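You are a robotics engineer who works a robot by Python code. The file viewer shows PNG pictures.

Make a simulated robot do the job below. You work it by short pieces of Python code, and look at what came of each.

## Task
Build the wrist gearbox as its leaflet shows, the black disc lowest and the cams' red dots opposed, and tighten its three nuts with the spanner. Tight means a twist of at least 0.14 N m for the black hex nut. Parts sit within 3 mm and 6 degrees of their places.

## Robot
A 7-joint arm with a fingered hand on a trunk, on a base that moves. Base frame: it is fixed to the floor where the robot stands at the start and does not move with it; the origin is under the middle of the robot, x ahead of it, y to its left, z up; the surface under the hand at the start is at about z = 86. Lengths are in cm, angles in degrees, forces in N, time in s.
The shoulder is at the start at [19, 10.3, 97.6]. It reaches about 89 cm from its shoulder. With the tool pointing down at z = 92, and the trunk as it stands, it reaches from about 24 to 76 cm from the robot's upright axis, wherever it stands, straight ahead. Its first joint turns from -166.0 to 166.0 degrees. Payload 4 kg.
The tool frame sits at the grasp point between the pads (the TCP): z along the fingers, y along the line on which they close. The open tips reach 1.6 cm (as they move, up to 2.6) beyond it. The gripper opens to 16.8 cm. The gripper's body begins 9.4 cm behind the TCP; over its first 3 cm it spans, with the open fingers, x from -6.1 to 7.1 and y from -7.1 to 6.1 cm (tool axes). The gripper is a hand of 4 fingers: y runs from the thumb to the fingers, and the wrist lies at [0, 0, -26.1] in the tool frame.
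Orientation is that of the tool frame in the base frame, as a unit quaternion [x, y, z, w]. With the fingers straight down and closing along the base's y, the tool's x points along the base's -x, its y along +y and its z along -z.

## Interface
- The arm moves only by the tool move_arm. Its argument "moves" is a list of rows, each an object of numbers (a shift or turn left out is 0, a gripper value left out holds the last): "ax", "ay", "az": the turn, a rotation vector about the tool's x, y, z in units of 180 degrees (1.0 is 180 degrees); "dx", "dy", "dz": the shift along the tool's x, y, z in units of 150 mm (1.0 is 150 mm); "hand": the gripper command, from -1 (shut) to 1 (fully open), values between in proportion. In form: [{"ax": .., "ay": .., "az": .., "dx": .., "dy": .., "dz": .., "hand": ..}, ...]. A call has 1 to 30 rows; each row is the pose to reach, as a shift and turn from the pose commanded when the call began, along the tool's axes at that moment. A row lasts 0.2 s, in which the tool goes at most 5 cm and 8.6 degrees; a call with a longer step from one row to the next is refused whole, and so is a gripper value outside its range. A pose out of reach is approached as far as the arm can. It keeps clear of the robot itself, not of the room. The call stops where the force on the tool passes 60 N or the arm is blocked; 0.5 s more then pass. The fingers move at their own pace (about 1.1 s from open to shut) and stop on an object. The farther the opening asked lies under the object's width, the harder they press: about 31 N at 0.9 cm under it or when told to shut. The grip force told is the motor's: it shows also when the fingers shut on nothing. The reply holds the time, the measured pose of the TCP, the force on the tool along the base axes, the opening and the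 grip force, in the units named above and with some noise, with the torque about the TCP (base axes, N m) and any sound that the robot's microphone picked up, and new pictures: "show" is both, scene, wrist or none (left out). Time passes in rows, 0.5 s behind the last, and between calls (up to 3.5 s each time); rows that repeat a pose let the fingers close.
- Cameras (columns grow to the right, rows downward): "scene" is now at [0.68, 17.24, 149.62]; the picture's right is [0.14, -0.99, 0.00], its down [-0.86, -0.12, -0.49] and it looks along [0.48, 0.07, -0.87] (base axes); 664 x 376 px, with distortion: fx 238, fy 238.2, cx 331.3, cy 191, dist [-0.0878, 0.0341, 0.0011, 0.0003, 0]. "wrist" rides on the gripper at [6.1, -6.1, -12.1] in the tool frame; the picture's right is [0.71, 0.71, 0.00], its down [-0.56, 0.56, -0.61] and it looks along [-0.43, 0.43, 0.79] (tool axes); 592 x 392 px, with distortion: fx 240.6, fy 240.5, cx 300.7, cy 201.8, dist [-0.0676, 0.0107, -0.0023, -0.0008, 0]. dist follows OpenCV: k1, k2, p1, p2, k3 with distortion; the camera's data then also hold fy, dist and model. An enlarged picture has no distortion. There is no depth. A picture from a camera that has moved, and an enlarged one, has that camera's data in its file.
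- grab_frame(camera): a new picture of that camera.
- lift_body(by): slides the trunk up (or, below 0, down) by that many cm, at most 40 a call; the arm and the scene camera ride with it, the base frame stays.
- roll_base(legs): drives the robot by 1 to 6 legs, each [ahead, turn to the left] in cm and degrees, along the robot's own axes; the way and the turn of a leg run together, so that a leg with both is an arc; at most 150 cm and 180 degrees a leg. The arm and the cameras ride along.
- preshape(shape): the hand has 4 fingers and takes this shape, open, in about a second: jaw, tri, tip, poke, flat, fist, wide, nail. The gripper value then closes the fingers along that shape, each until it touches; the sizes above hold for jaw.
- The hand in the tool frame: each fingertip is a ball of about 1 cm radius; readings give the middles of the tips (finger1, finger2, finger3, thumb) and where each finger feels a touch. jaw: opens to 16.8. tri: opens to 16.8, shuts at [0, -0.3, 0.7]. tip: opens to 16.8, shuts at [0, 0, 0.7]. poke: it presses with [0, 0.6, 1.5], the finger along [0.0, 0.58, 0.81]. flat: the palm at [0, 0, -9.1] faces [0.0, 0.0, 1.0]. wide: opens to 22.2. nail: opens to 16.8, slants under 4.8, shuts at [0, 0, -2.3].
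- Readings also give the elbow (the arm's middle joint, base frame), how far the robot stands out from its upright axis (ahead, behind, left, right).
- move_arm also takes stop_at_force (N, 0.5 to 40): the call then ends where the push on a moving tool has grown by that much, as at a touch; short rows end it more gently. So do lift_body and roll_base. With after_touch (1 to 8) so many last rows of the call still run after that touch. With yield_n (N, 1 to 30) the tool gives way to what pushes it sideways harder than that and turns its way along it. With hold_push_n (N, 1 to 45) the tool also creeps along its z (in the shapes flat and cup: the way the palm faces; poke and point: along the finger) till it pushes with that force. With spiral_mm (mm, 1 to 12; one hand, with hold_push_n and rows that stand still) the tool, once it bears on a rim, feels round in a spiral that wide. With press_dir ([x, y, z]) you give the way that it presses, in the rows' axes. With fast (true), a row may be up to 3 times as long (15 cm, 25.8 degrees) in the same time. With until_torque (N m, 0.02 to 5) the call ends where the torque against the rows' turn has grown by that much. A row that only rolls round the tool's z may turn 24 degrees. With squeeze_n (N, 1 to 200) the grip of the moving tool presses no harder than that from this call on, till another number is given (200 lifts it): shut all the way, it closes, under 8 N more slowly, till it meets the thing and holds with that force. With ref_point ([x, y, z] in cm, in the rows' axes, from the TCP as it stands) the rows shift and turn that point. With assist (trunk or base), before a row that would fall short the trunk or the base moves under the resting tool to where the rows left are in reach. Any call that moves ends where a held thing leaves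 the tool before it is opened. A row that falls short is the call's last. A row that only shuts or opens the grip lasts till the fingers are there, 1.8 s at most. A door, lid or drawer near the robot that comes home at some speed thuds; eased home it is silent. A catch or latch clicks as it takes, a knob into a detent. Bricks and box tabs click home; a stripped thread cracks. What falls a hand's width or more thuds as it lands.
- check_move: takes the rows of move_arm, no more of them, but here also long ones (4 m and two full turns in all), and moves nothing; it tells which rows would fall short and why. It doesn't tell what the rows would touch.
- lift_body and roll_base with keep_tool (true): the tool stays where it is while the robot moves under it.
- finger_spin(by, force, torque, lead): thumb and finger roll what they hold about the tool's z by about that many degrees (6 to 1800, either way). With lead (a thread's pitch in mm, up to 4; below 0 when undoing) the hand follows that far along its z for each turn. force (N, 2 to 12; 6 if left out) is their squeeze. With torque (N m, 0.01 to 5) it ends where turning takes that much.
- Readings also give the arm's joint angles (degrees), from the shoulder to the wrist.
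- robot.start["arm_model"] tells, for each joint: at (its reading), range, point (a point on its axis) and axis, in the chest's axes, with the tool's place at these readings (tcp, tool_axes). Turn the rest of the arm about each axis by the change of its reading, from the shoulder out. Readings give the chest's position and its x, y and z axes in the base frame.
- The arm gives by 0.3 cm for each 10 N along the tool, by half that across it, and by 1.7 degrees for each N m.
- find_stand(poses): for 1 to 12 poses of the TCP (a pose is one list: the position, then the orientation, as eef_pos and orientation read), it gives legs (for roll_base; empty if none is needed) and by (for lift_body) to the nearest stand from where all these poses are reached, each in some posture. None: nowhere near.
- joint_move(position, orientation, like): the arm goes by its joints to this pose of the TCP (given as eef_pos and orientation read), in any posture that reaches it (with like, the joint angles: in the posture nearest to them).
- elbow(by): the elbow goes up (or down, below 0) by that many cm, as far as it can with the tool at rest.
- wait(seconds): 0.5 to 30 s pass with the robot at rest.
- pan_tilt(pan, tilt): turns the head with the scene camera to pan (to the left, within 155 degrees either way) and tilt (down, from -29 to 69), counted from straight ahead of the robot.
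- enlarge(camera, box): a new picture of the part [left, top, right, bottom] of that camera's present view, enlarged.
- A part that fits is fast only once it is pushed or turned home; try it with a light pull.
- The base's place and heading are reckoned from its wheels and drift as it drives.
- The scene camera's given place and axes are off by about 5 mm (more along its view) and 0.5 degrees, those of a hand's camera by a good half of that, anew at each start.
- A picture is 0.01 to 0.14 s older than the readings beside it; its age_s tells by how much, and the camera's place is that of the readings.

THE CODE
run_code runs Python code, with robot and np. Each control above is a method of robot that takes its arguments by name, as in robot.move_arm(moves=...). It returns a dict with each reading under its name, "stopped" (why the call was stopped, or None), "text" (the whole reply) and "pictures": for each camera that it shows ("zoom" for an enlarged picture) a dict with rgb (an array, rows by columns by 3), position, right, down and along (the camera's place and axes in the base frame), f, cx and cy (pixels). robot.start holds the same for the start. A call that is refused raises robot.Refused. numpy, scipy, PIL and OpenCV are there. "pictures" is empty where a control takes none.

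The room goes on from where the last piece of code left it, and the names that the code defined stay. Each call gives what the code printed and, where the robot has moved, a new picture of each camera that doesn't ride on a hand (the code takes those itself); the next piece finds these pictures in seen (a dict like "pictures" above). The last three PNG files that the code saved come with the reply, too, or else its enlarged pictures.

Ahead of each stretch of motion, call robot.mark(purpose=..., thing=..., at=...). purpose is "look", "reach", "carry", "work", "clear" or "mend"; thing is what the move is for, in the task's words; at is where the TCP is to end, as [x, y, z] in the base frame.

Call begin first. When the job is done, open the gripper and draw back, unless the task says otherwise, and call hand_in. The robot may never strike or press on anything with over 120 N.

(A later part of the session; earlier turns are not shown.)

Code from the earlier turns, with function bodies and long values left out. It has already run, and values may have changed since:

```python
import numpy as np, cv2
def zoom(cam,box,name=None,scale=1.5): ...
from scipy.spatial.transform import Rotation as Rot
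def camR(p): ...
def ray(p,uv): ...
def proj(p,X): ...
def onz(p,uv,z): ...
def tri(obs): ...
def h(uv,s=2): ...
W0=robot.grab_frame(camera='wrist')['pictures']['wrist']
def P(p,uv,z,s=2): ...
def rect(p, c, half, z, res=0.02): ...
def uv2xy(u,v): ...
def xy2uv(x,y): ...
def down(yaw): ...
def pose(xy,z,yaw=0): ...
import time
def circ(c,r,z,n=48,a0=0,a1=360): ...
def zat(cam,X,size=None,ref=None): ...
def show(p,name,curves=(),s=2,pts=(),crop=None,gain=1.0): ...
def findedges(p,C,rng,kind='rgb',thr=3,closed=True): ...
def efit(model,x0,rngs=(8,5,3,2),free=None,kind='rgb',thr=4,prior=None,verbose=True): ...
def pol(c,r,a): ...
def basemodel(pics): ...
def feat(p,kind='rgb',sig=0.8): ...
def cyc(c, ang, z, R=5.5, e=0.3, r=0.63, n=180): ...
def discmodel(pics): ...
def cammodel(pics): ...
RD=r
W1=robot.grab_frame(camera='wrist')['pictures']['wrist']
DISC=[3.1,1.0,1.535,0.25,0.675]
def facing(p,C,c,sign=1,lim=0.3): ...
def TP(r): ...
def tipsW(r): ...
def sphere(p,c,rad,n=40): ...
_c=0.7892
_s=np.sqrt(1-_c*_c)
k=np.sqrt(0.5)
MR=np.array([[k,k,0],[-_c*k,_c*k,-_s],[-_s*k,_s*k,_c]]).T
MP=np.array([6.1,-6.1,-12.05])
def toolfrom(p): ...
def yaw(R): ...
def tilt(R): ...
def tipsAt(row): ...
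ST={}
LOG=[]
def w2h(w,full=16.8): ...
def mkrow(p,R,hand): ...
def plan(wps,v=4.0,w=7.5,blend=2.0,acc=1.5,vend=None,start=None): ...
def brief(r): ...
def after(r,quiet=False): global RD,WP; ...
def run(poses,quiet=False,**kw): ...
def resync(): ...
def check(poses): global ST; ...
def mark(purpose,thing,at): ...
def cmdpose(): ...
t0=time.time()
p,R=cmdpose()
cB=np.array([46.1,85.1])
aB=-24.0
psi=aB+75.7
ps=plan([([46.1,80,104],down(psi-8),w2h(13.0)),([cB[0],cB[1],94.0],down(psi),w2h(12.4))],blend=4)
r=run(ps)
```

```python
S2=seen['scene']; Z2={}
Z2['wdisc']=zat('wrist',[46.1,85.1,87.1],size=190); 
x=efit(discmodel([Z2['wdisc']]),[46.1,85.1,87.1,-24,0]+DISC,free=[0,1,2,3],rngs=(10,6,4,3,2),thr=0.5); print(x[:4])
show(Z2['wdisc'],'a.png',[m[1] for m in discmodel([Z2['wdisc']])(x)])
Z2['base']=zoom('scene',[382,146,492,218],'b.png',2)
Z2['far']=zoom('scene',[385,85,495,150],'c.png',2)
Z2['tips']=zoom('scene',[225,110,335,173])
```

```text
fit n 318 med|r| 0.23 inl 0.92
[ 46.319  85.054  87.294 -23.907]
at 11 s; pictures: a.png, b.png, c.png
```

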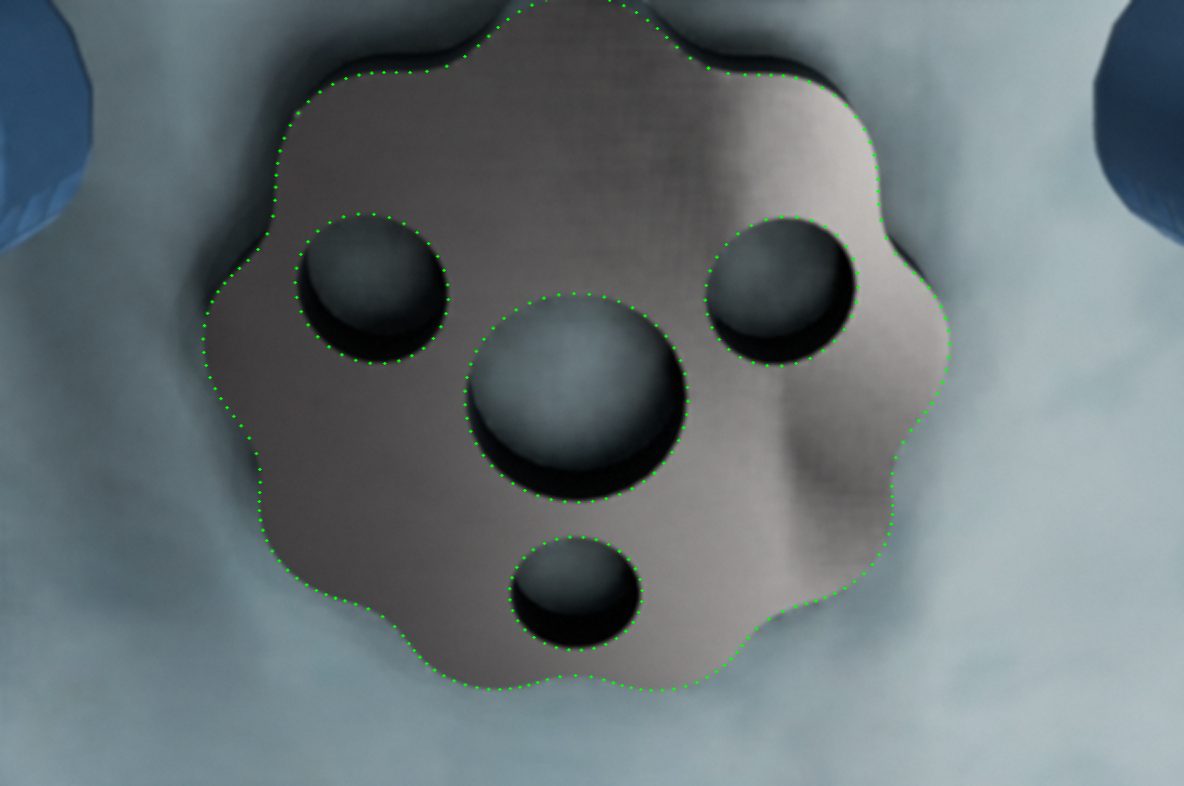

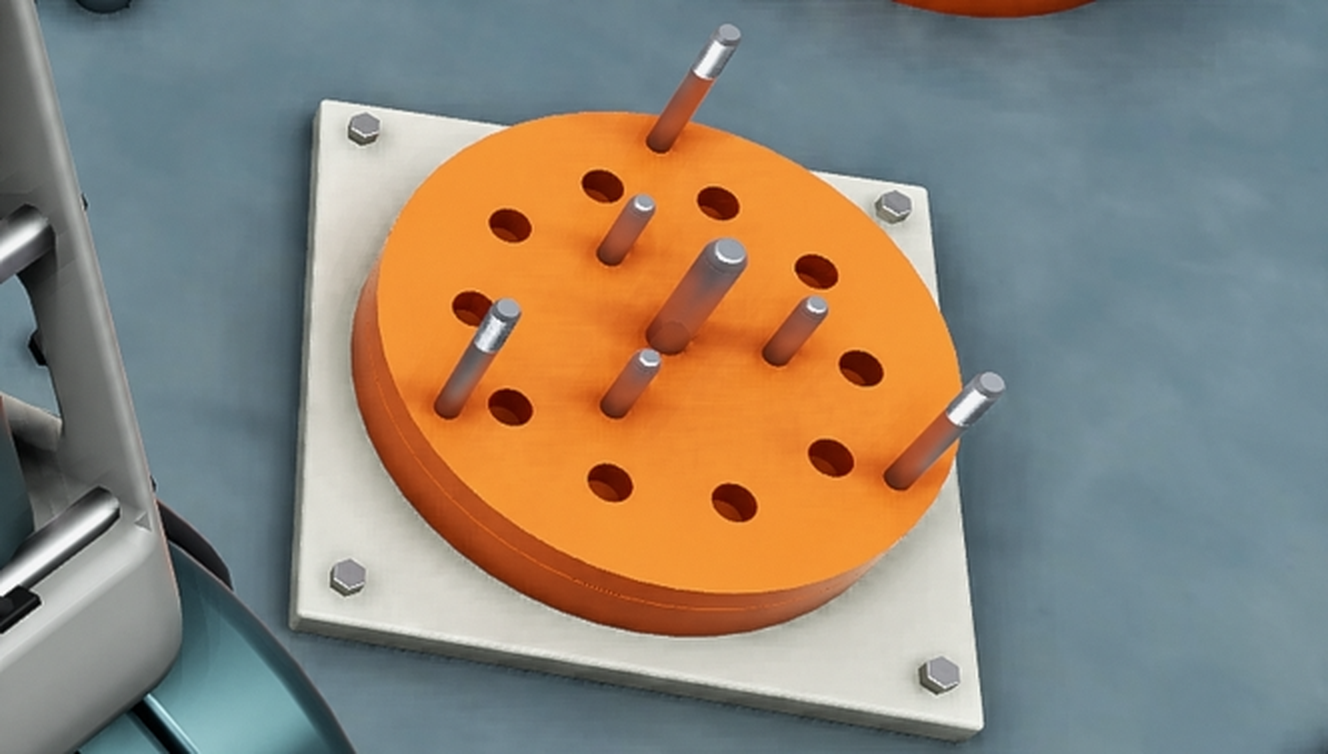

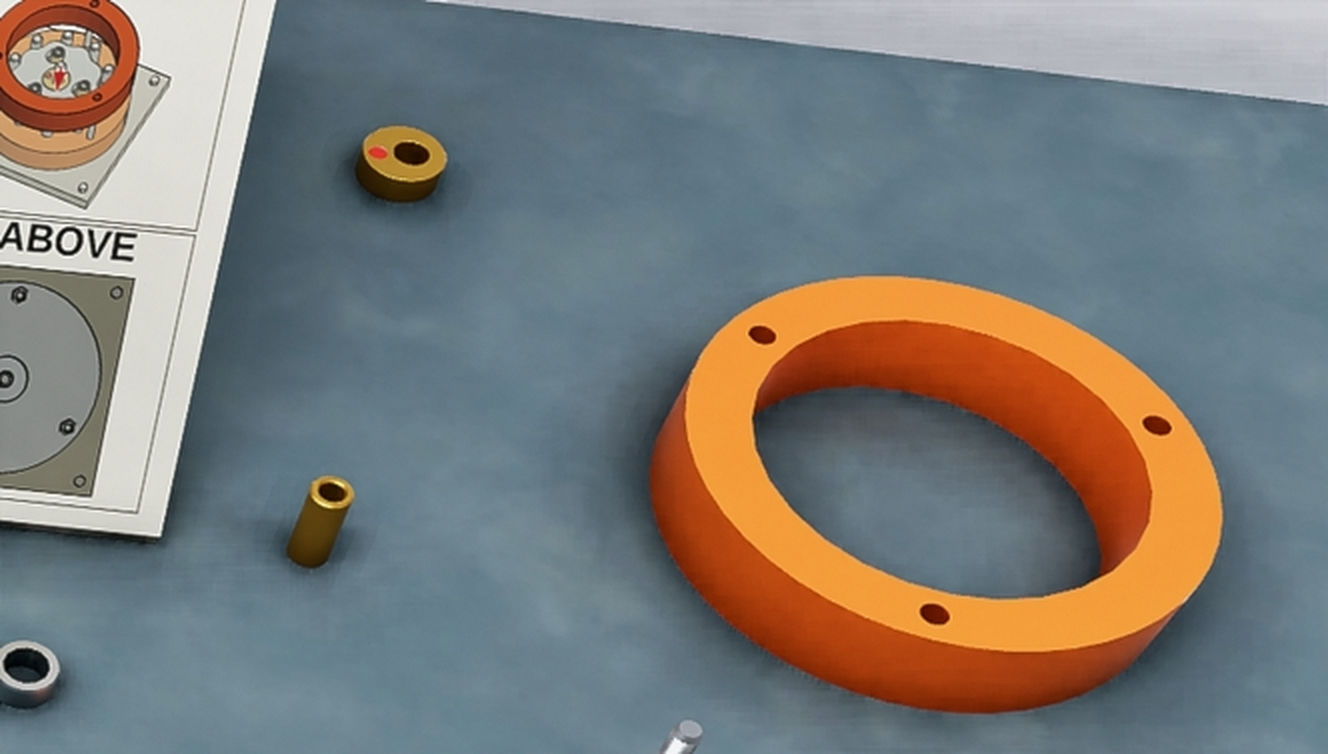

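```python
def err(): return ST['M'][0]-ST['CP']
def yerr(): return (yaw(ST['M'][1])-yaw(ST['CR'])+180)%360-180
def line(p1,step,R=None,hand=None,p0=None):
    p0=ST['CP'] if p0 is None else np.array(p0,float); p1=np.array(p1,float); n=max(1,int(np.ceil(np.linalg.norm(p1-p0)/step-1e-6)))
    return [(p0+(p1-p0)*(i+1)/n,R or ST['CR'],hand) for i in range(n)]
x=efit(basemodel([Z2['base']]),[55.6,34.9,90.1,-78,5.5,0.62,8.3],free=[0,1,2,3],rngs=(12,8,5,3,2)); print('base scene',x); xbS=x
tgt=np.array([46.32,85.05])-err()[:2]+[-0.05,0]
ps=plan([([tgt[0],tgt[1],88.6],None,w2h(11.4))],v=2.5)
r=run(ps,quiet=True)
r=run(line([tgt[0],tgt[1],87.3],0.08),stop_at_force=2.5); print(r['text'])
p=zoom('scene',[245,125,315,175],'a.png',2); show(WP,'b.png');
```

```text
fit n 357 med|r| 0.14 inl 0.97
base scene [ 55.201  34.809  90.358 -78.103   5.5     0.62    8.3  ]
t 16.0 stop: stopped in row 15: the force on the tool changed by as much as was asked; the commanded pose now lies on the row's line, as far along as the tool got | tcp [46.372 85.178 87.798] yaw 51.39 tilt [0.148 0.069] err [0.213 0.073 0.498] trunk [-54.0, 5.0]
    {'ft_force': [-0.3, -0.3, 0.1], 'ft_torque': [0.04, 0.05, 0.01], 'grip_width': 11.47, 'finger_force': 0.0, 'touch': [None, [0.02, 7.11, 1.66], None, None], 'joint angles': [-46.2, 0.9, 28.8, 95.3, 0.1, 55.9, -81.3], "joints allow a turn about the tool's z of": [260.0, -100.0], 'stopped in row 15': "the force on the tool changed by as much as was asked; the commanded pose now lies on the row's line, as far along as the tool got"}
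   resync cmd [46.207 85.001 87.692] yaw 51.71 meas-cmd [0.164 0.177 0.105]
t: 16.0
eef_pos: [46.4, 85.24, 87.68]
orientation: [-0.434, 0.901, -0.001, 0.001]
ft_force: [-0.3, -0.3, 0.1]
ft_torque: [0.04, 0.05, 0.01]
grip_width: 11.47
finger_force: 0.0
shape: jaw
fingertips: [[6.55, -0.01, 0.67], [-0.02, 6.6, 0.7], [-6.57, 0.01, 0.74], [0.02, -6.62, 0.73]]
touch: [-, [0.02, 7.11, 1.66], -, -]
joint angles: [-46.2, 0.9, 28.8, 95.3, 0.1, 55.9, -81.3]
elbow: [33.57, 62.59, 126.95]
joints allow a turn about the tool's z of: [260.0, -100.0]
trunk travel left (down, up): [-54.0, 5.0]
robot x, y, heading: [11.87, 33.08, 14.8]
stands out: [54.9, 26.1, 49.8, 26.7]
chest position: [11.83, 33.07, 105.55]
chest axes: [[0.9667, 0.2561, 0.0], [-0.2561, 0.9667, -0.0002], [0.0, 0.0002, 1.0]]
head pan, tilt: [7.8, 60.8]
stopped in row 15: the force on the tool changed by as much as was asked; the commanded pose now lies on the row's line, as far along as the tool got
at 16 s; pictures: scene, a.png, b.png
```

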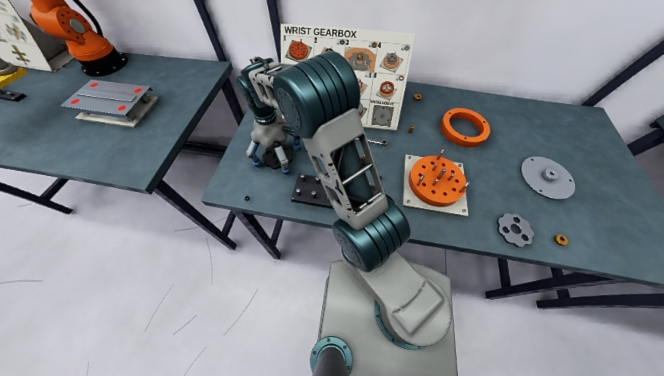

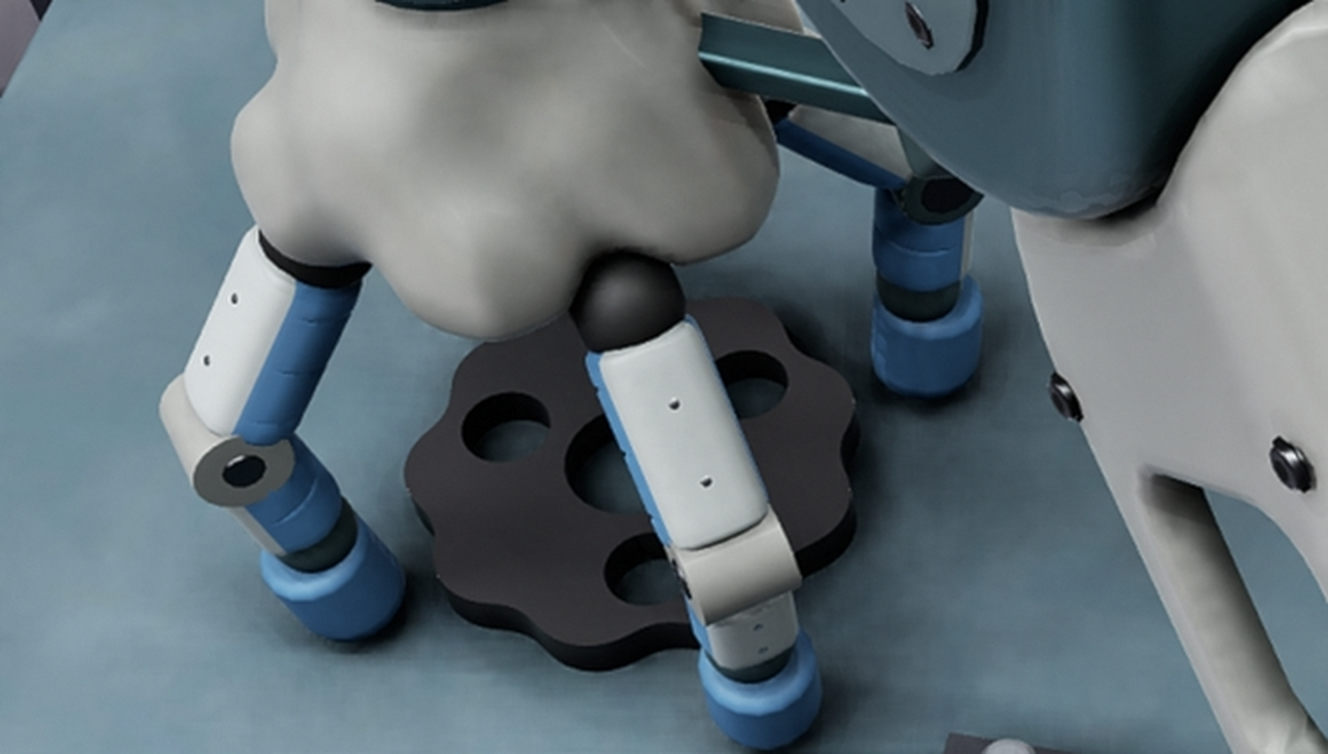

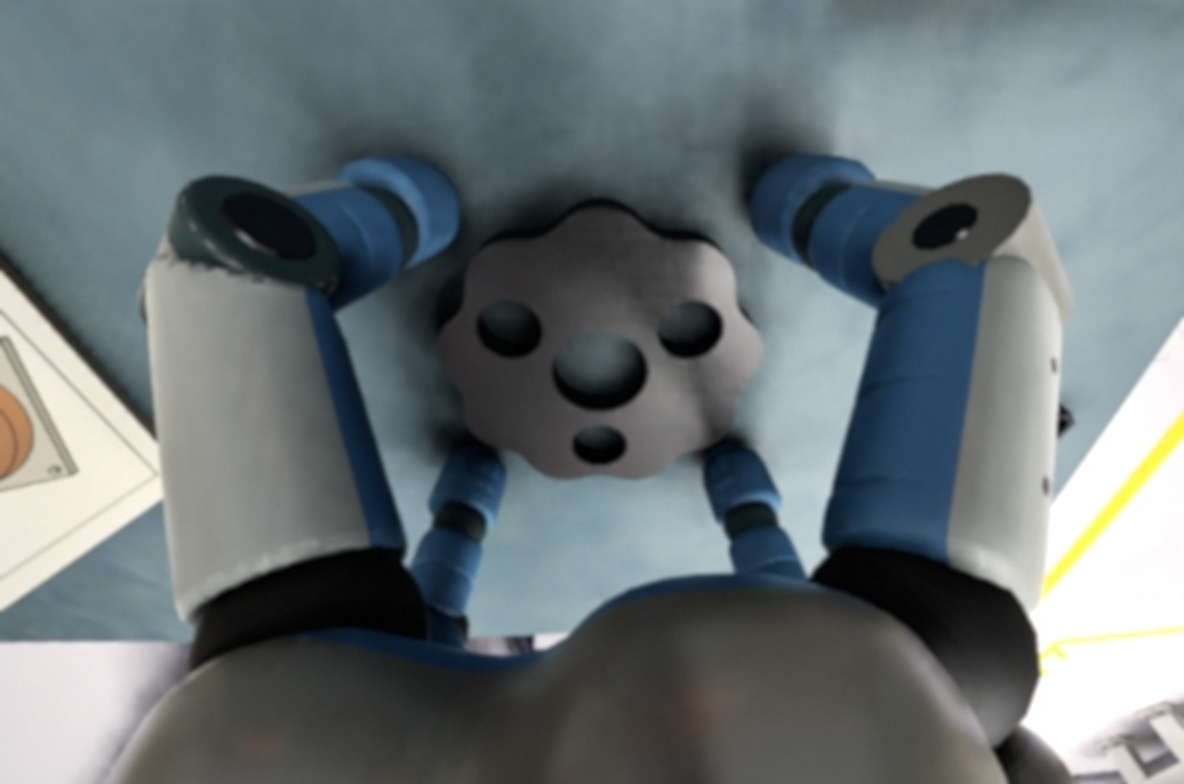

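```python
def wz(X,size=None): return zat('wrist',X,size,ref=WP)
p=wz([46.3,85.05,87.2],size=260); Z2['wdisc2']=p
x=efit(discmodel([p]),[46.3,85.05,87.3,-24,0]+DISC,free=[0,1,2,3],rngs=(10,6,4,3,2),thr=0.5); print(x[:4], 'tool',ST['M'][1].inv().apply(x[:3]-ST['M'][0]))
Z2['t1']=zoom('wrist',[150,60,260,140],'a.png',2); Z2['t2']=zoom('wrist',[340,205,420,275],'b.png',2)
Z2['t3']=zoom('scene',[246,143,274,163],'c.png',2)
```

```text
fit n 324 med|r| 0.27 inl 0.92
[ 46.446  85.104  87.343 -23.915] tool [ 0.012 -0.104  0.455]
at 16 s; pictures: a.png, b.png, c.png
```

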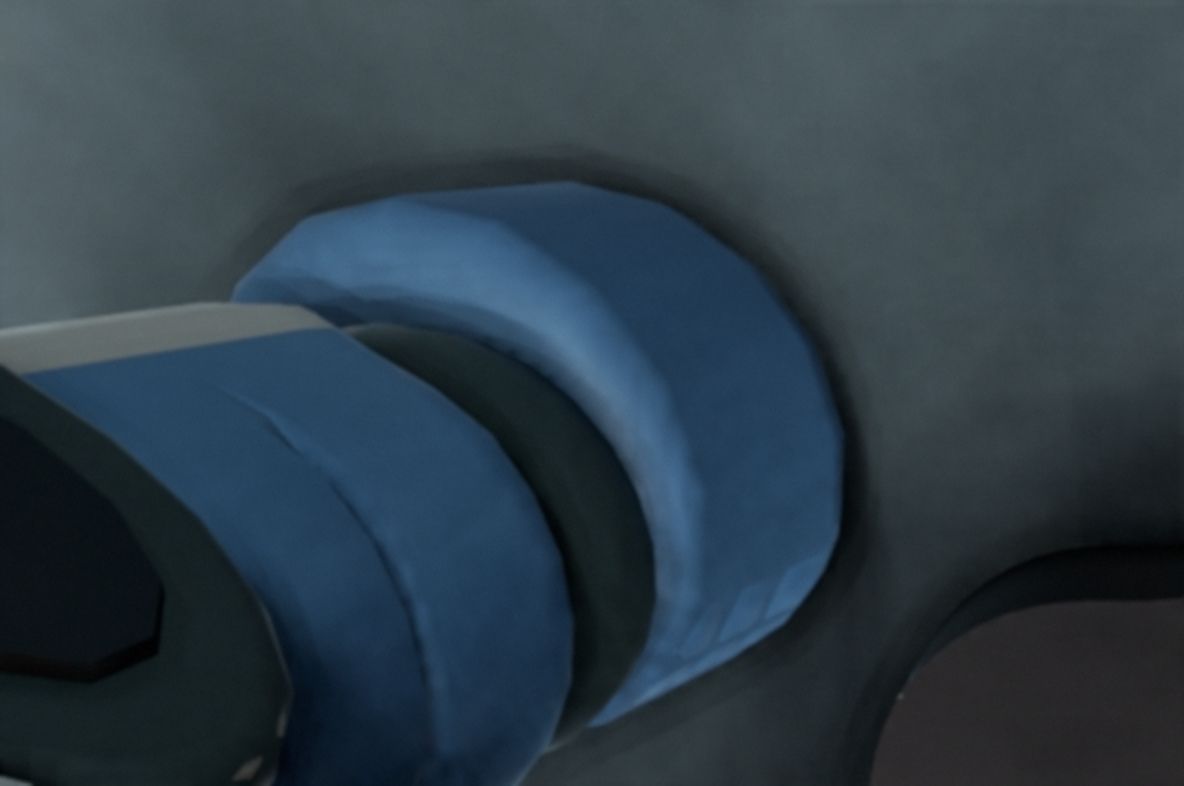

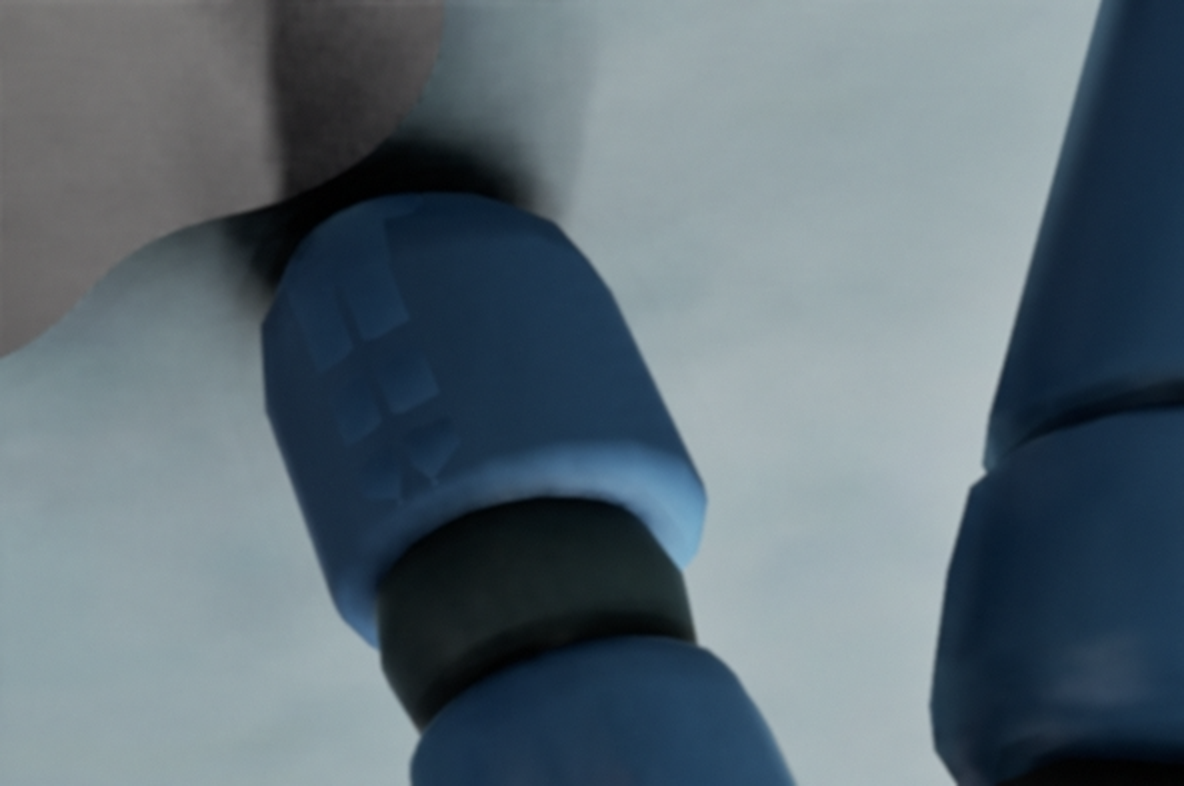

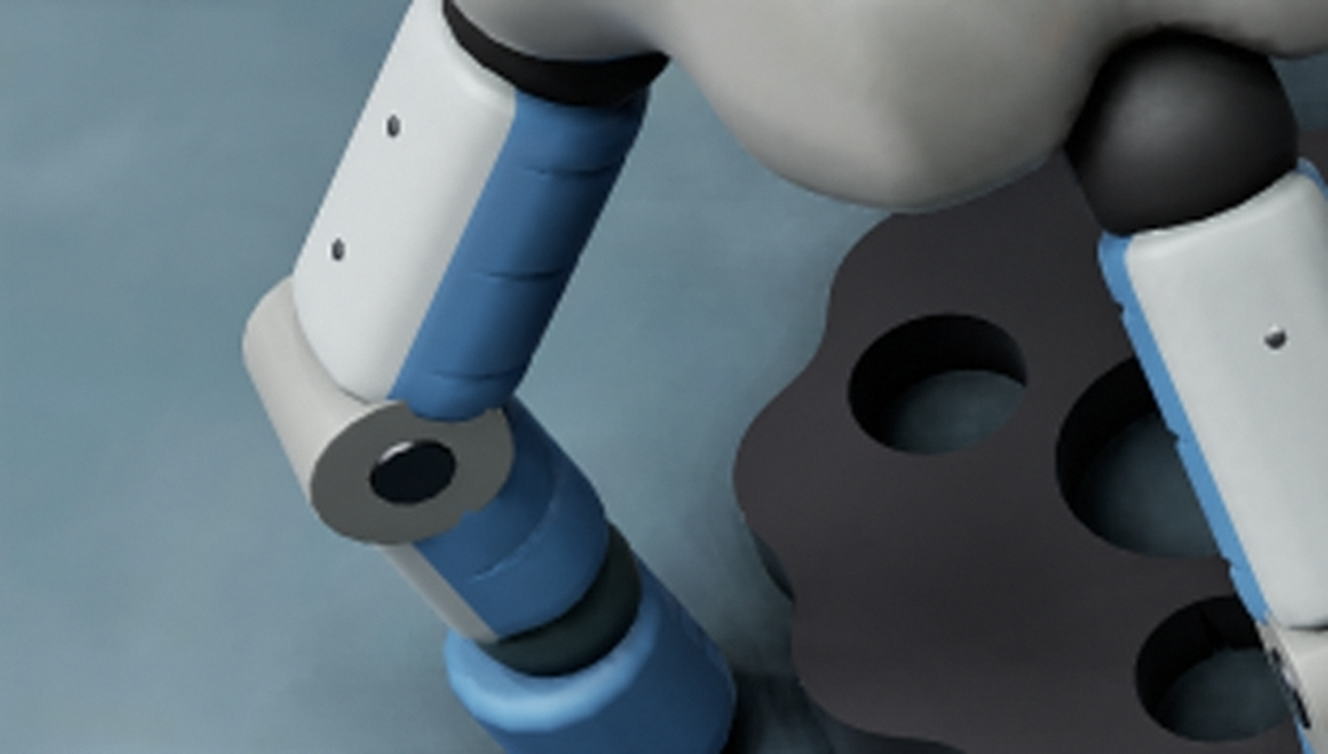

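```python
def hold(n=1,hand=None): return [(ST['CP'].copy(),ST['CR'],hand)]*n
r=run(hold(2,-1.0),squeeze_n=12); print(r['fingertips'])
p=wz([46.3,85.05,87.2],size=260)
x=efit(discmodel([p]),[46.4,85.1,87.3,-24,0]+DISC,free=[0,1,2,3],rngs=(10,6,4,3,2),thr=0.5); print(x[:4], 'tool',ST['M'][1].inv().apply(x[:3]-ST['M'][0]))
show(WP,'b.png');
```

```text
t 17.3 stop: None | tcp [46.32  85.158 87.835] yaw 51.37 tilt [ 0.086 -0.025] err [0.113 0.157 0.142] trunk [-54.0, 5.0]
    {'ft_force': [0.3, -0.4, 2.0], 'mean force': [0.24, 0.22, 1.22], 'ft_torque': [-0.1, 0.07, 0.01], 'grip_width': 9.85, 'finger_force': 7.3, 'touch': [[5.66, -0.01, 1.42], None, [-5.96, -0.3, 1.29], None], 'joint angles': [-46.3, 0.9, 28.8, 95.2, 0.1, 56.0, -81.3], "joints allow a turn about the tool's z of": [260.0, -100.0]}
[[5.57, -0.01, 0.7], [0.02, 5.87, 0.65], [-5.97, 0.02, 0.62], [0.03, -5.9, 0.73]]
fit n 313 med|r| 0.25 inl 0.90
[ 46.44   85.101  87.343 -23.924] tool [-0.03  -0.129  0.492]
at 17 s; pictures: scene, b.png
```

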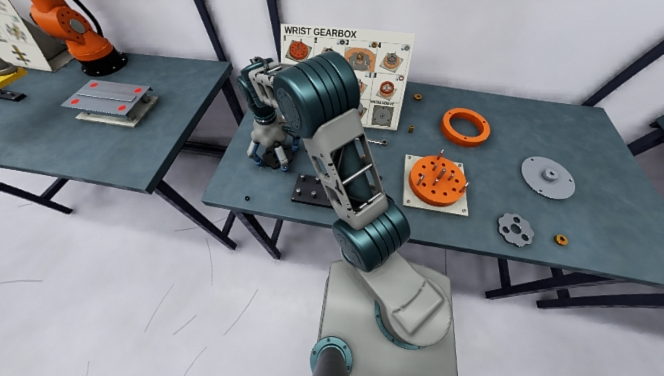

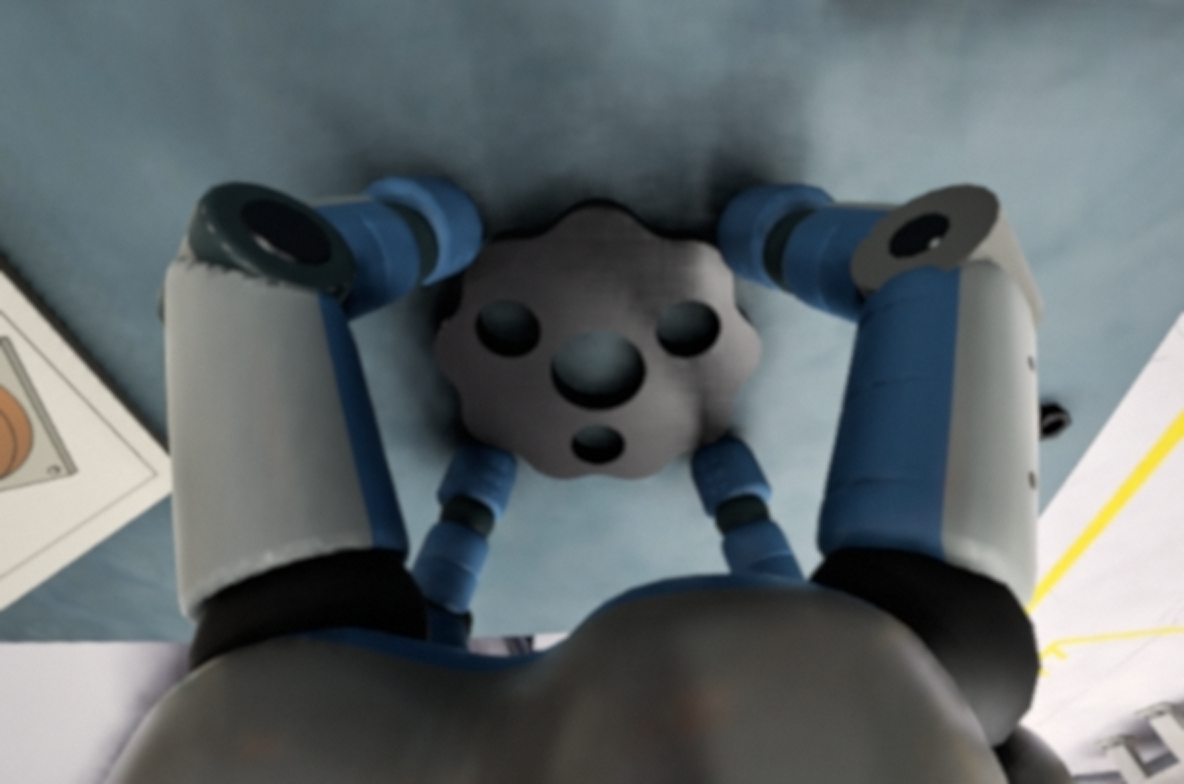

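```python
r=run(hold(3,-1.0),squeeze_n=14); print(r['fingertips'])
```

```text
t 18.1 stop: None | tcp [46.329 85.17  87.824] yaw 51.41 tilt [0.107 0.036] err [0.122 0.169 0.131] trunk [-54.0, 5.0]
    {'ft_force': [-1.0, 1.6, 1.0], 'mean force': [-1.1, 0.07, 1.36], 'ft_torque': [-0.04, 0.06, 0.01], 'grip_width': 9.36, 'finger_force': 14.4, 'touch': [[4.81, -0.04, 0.78], [0.14, 5.01, 0.77], [-5.07, -0.27, 0.66], [-0.02, -4.96, 0.61]], 'joint angles': [-46.2, 0.9, 28.7, 95.4, 0.1, 55.9, -81.3], "joints allow a turn about the tool's z of": [260.0, -100.0]}
[[5.36, -0.04, 0.72], [-0.03, 5.63, 0.7], [-5.68, -0.01, 0.76], [-0.01, -5.67, 0.59]]
at 18 s; pictures: scene
```

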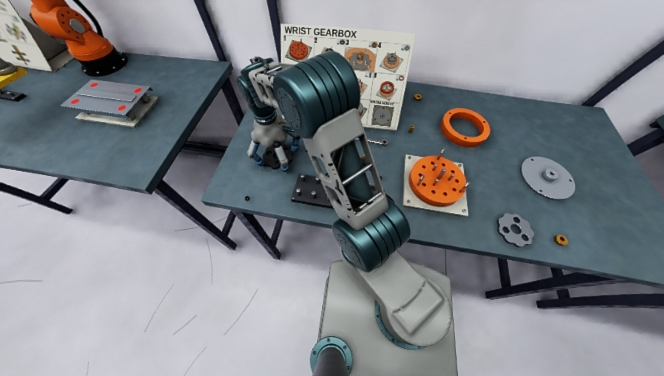

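```python
mark('carry','black disc',[55.4,34.6,91.8])
r=run(plan([(ST['CP']+[0,0,2.5],None,None)],v=0.8,acc=0.4)); print(r['fingertips'])
def toolpic(p):
    "the same picture with its camera in the tool frame"
    t,R=toolfrom(p); q=dict(p); Ri=R.inv()
    q['position']=Ri.apply(p['position']-t)
    for k in('right','down','along'): q[k]=Ri.apply(np.array(p[k]))
    return q
def tilted(m,x,tx,ty,c):
    R=Rot.from_rotvec(np.radians([tx,ty,0])); return [(q[0],R.apply(q[1]-c)+c)+tuple(q[2:]) for q in m]
def discmodel6(pics):
    def m(x): return tilted(discmodel(pics)(list(x[:4])+[x[6]]+DISC),x,x[4],x[5],np.array(x[:3]))
    return m
t=ST['M'][0]; p=wz(t+[0,0,-0.5],size=260)
x=efit(discmodel6([p]),[t[0]+.1,t[1]-.05,t[2]-0.5,-24,0,0,0],free=range(6),rngs=(10,6,4,3,2),thr=0.5); print(x, 'tool',ST['M'][1].inv().apply(x[:3]-t))
show(p,'a.png',[m[1] for m in discmodel6([p])(x)]); zoom('scene',[235,120,315,175],'b.png',2);
```

```text
t 19.2 stop: None | tcp [46.4   85.247 90.224] yaw 51.40 tilt [ 0.099 -0.029] err [0.193 0.246 0.032] trunk [-54.0, 5.0]
    {'ft_force': [0.4, 0.7, -5.0], 'ft_torque': [-0.02, -0.01, 0.01], 'grip_width': 9.36, 'finger_force': 13.4, 'touch': [[4.8, 0.05, 0.77], [0.22, 4.92, 0.76], [-5.12, -0.28, 0.75], [0.04, -5.01, 0.78]], 'joint angles': [-46.0, 0.6, 26.3, 93.8, 0.2, 59.9, -81.4], "joints allow a turn about the tool's z of": [260.0, -100.0]}
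[[5.36, -0.04, 0.72], [-0.03, 5.63, 0.7], [-5.68, -0.01, 0.76], [-0.01, -5.67, 0.59]]
fit n 312 med|r| 0.20 inl 0.89
[ 46.526  85.154  89.706 -24.015   0.059  -0.376   0.   ] tool [-0.006 -0.156  0.518]
at 19 s; pictures: scene, a.png, b.png
```

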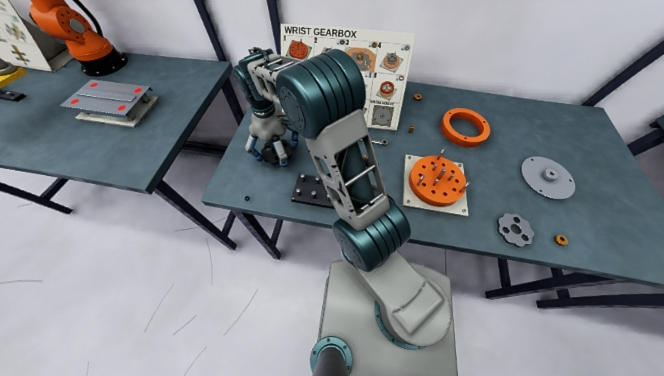

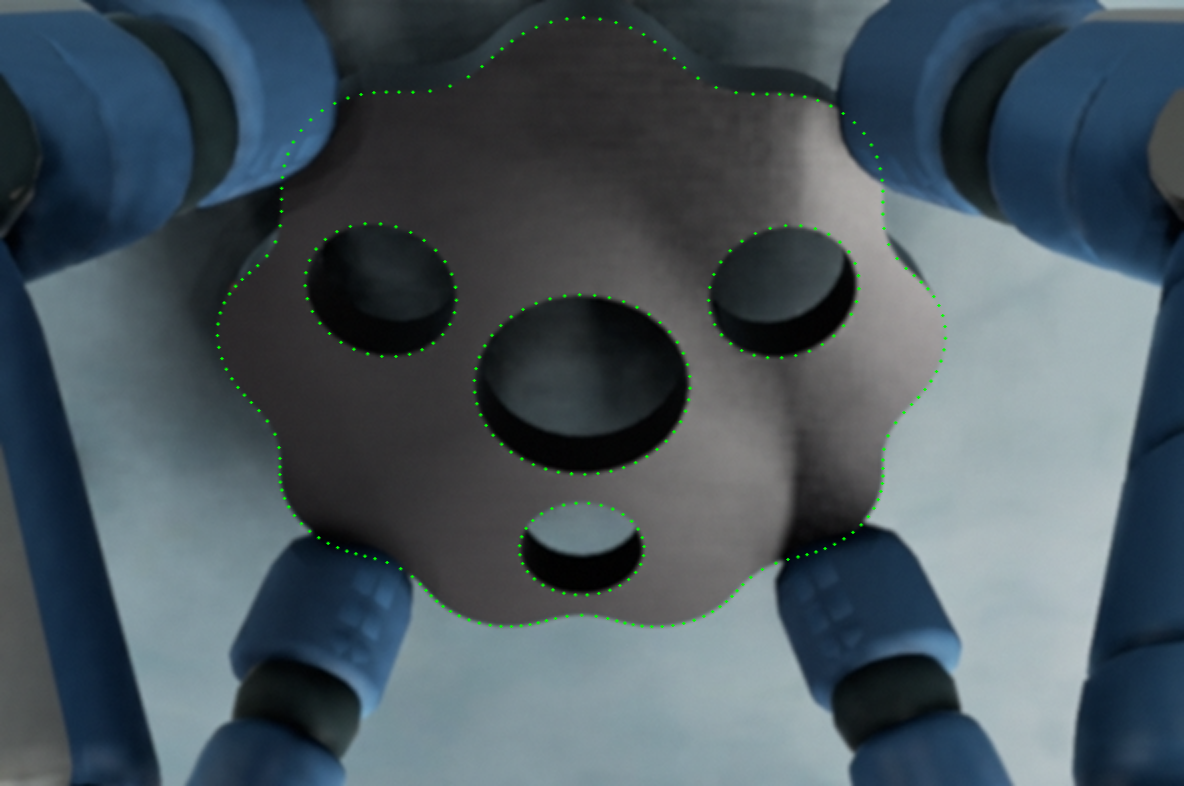

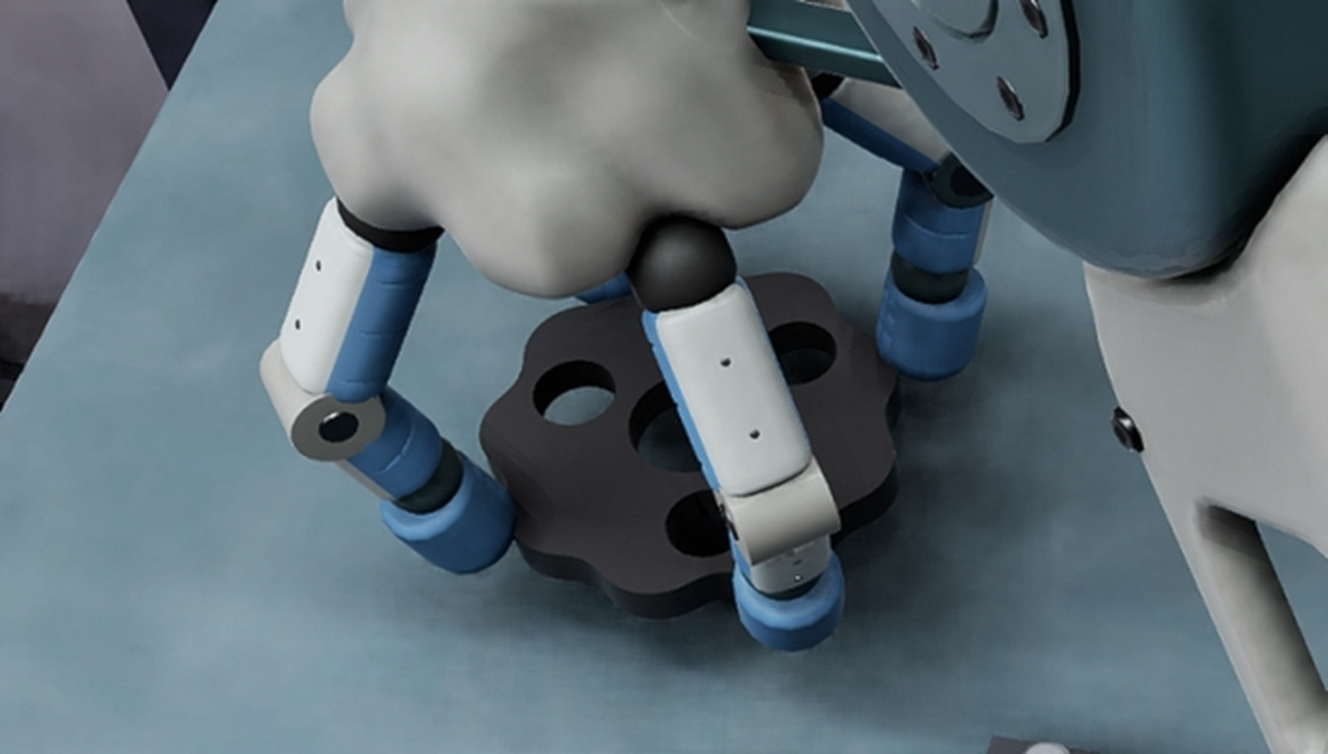

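```python
ps=plan([([46.3,82,96.5],down(48),None),([55.4,35.0,98.0],down(-2.2),None)],v=3.0,acc=0.6,blend=4)
check(ps)
r=run(ps); print(r['fingertips'])
show(WP,'a.png');
```

```text
23 rows: every row is in reach
t 23.8 stop: stopped in row 21: the held thing left the tool; the commanded pose is now the measured one | tcp [54.611 39.43  98.013] yaw 2.62 tilt [0.077 0.223] err [-0.789  4.43   0.013] trunk [-53.9, 5.1]
    {'ft_force': [0.2, -1.3, -0.3], 'ft_torque': [0.0, 0.03, 0.01], 'grip_width': 4.85, 'finger_force': 13.6, 'joint angles': [-5.3, 22.7, -22.2, 133.4, -0.5, 68.8, -94.7], "joints allow a turn about the tool's z of": [280.0, -90.0], 'stopped in row 21': 'the held thing left the tool; the commanded pose is now the measured one'}
   resync cmd [54.487 39.676 97.436] yaw 2.57 meas-cmd [ 0.124 -0.246  0.577]
[[1.67, -0.02, -0.17], [0.04, 1.78, -0.1], [-2.03, -0.02, -0.04], [0.04, -2.56, 0.28]]
at 25 s; pictures: scene, a.png
```

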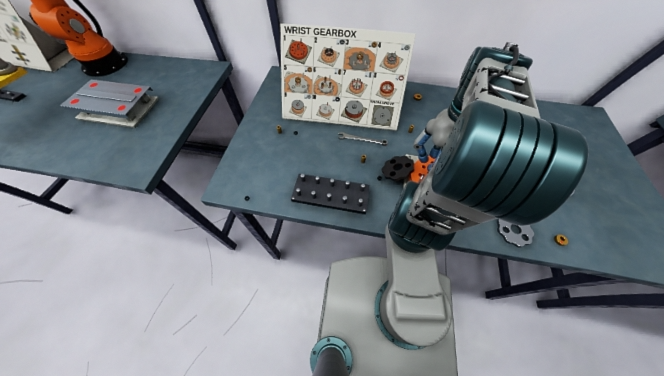

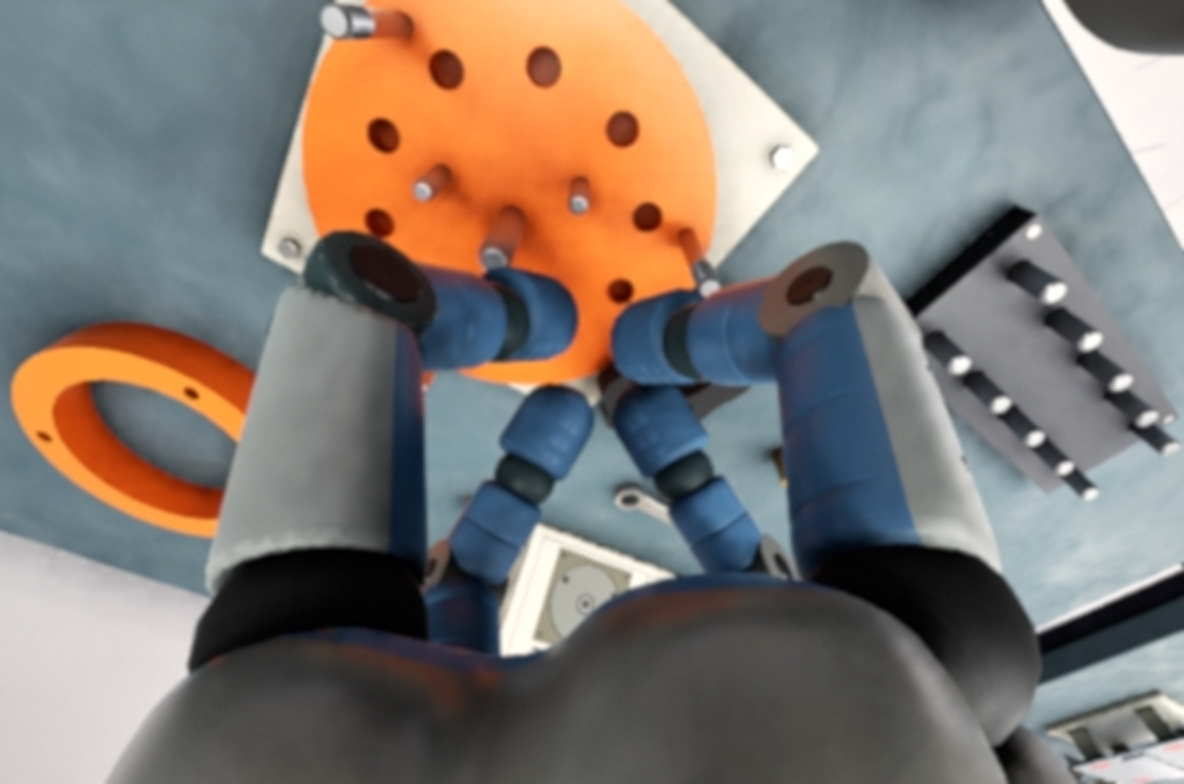

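```python
print(RD['text'])
S3=seen['scene']; Z3={}
Z3['a']=zoom('scene',[350,135,450,200],'a.png',2)
Z3['b']=zoom('scene',[370,148,430,190],'b.png',2)
Z3['w']=zoom('wrist',[270,150,420,260],'c.png',2)
Z3['wb']=zoom('wrist',[130,0,420,200])
```

```text
t: 23.8
eef_pos: [54.66, 39.62, 98.13]
orientation: [-0.022, 1.0, 0.002, 0.0]
ft_force: [0.2, -1.3, -0.3]
ft_torque: [0.0, 0.03, 0.01]
grip_width: 4.85
finger_force: 13.6
shape: jaw
fingertips: [[1.67, -0.02, -0.17], [0.04, 1.78, -0.1], [-2.03, -0.02, -0.04], [0.04, -2.56, 0.28]]
joint angles: [-5.3, 22.7, -22.2, 133.4, -0.5, 68.8, -94.7]
elbow: [26.7, 40.55, 131.24]
joints allow a turn about the tool's z of: [280.0, -90.0]
trunk travel left (down, up): [-53.9, 5.1]
robot x, y, heading: [11.87, 33.08, 14.8]
stands out: [50.7, 26.1, 26.7, 26.7]
chest position: [11.9, 33.12, 105.45]
chest axes: [[0.9666, 0.2562, 0.0], [-0.2562, 0.9666, -0.0001], [0.0, 0.0001, 1.0]]
head pan, tilt: [7.8, 60.8]
stopped in row 21: the held thing left the tool; the commanded pose is now the measured one
at 25 s; pictures: a.png, b.png, c.png
```

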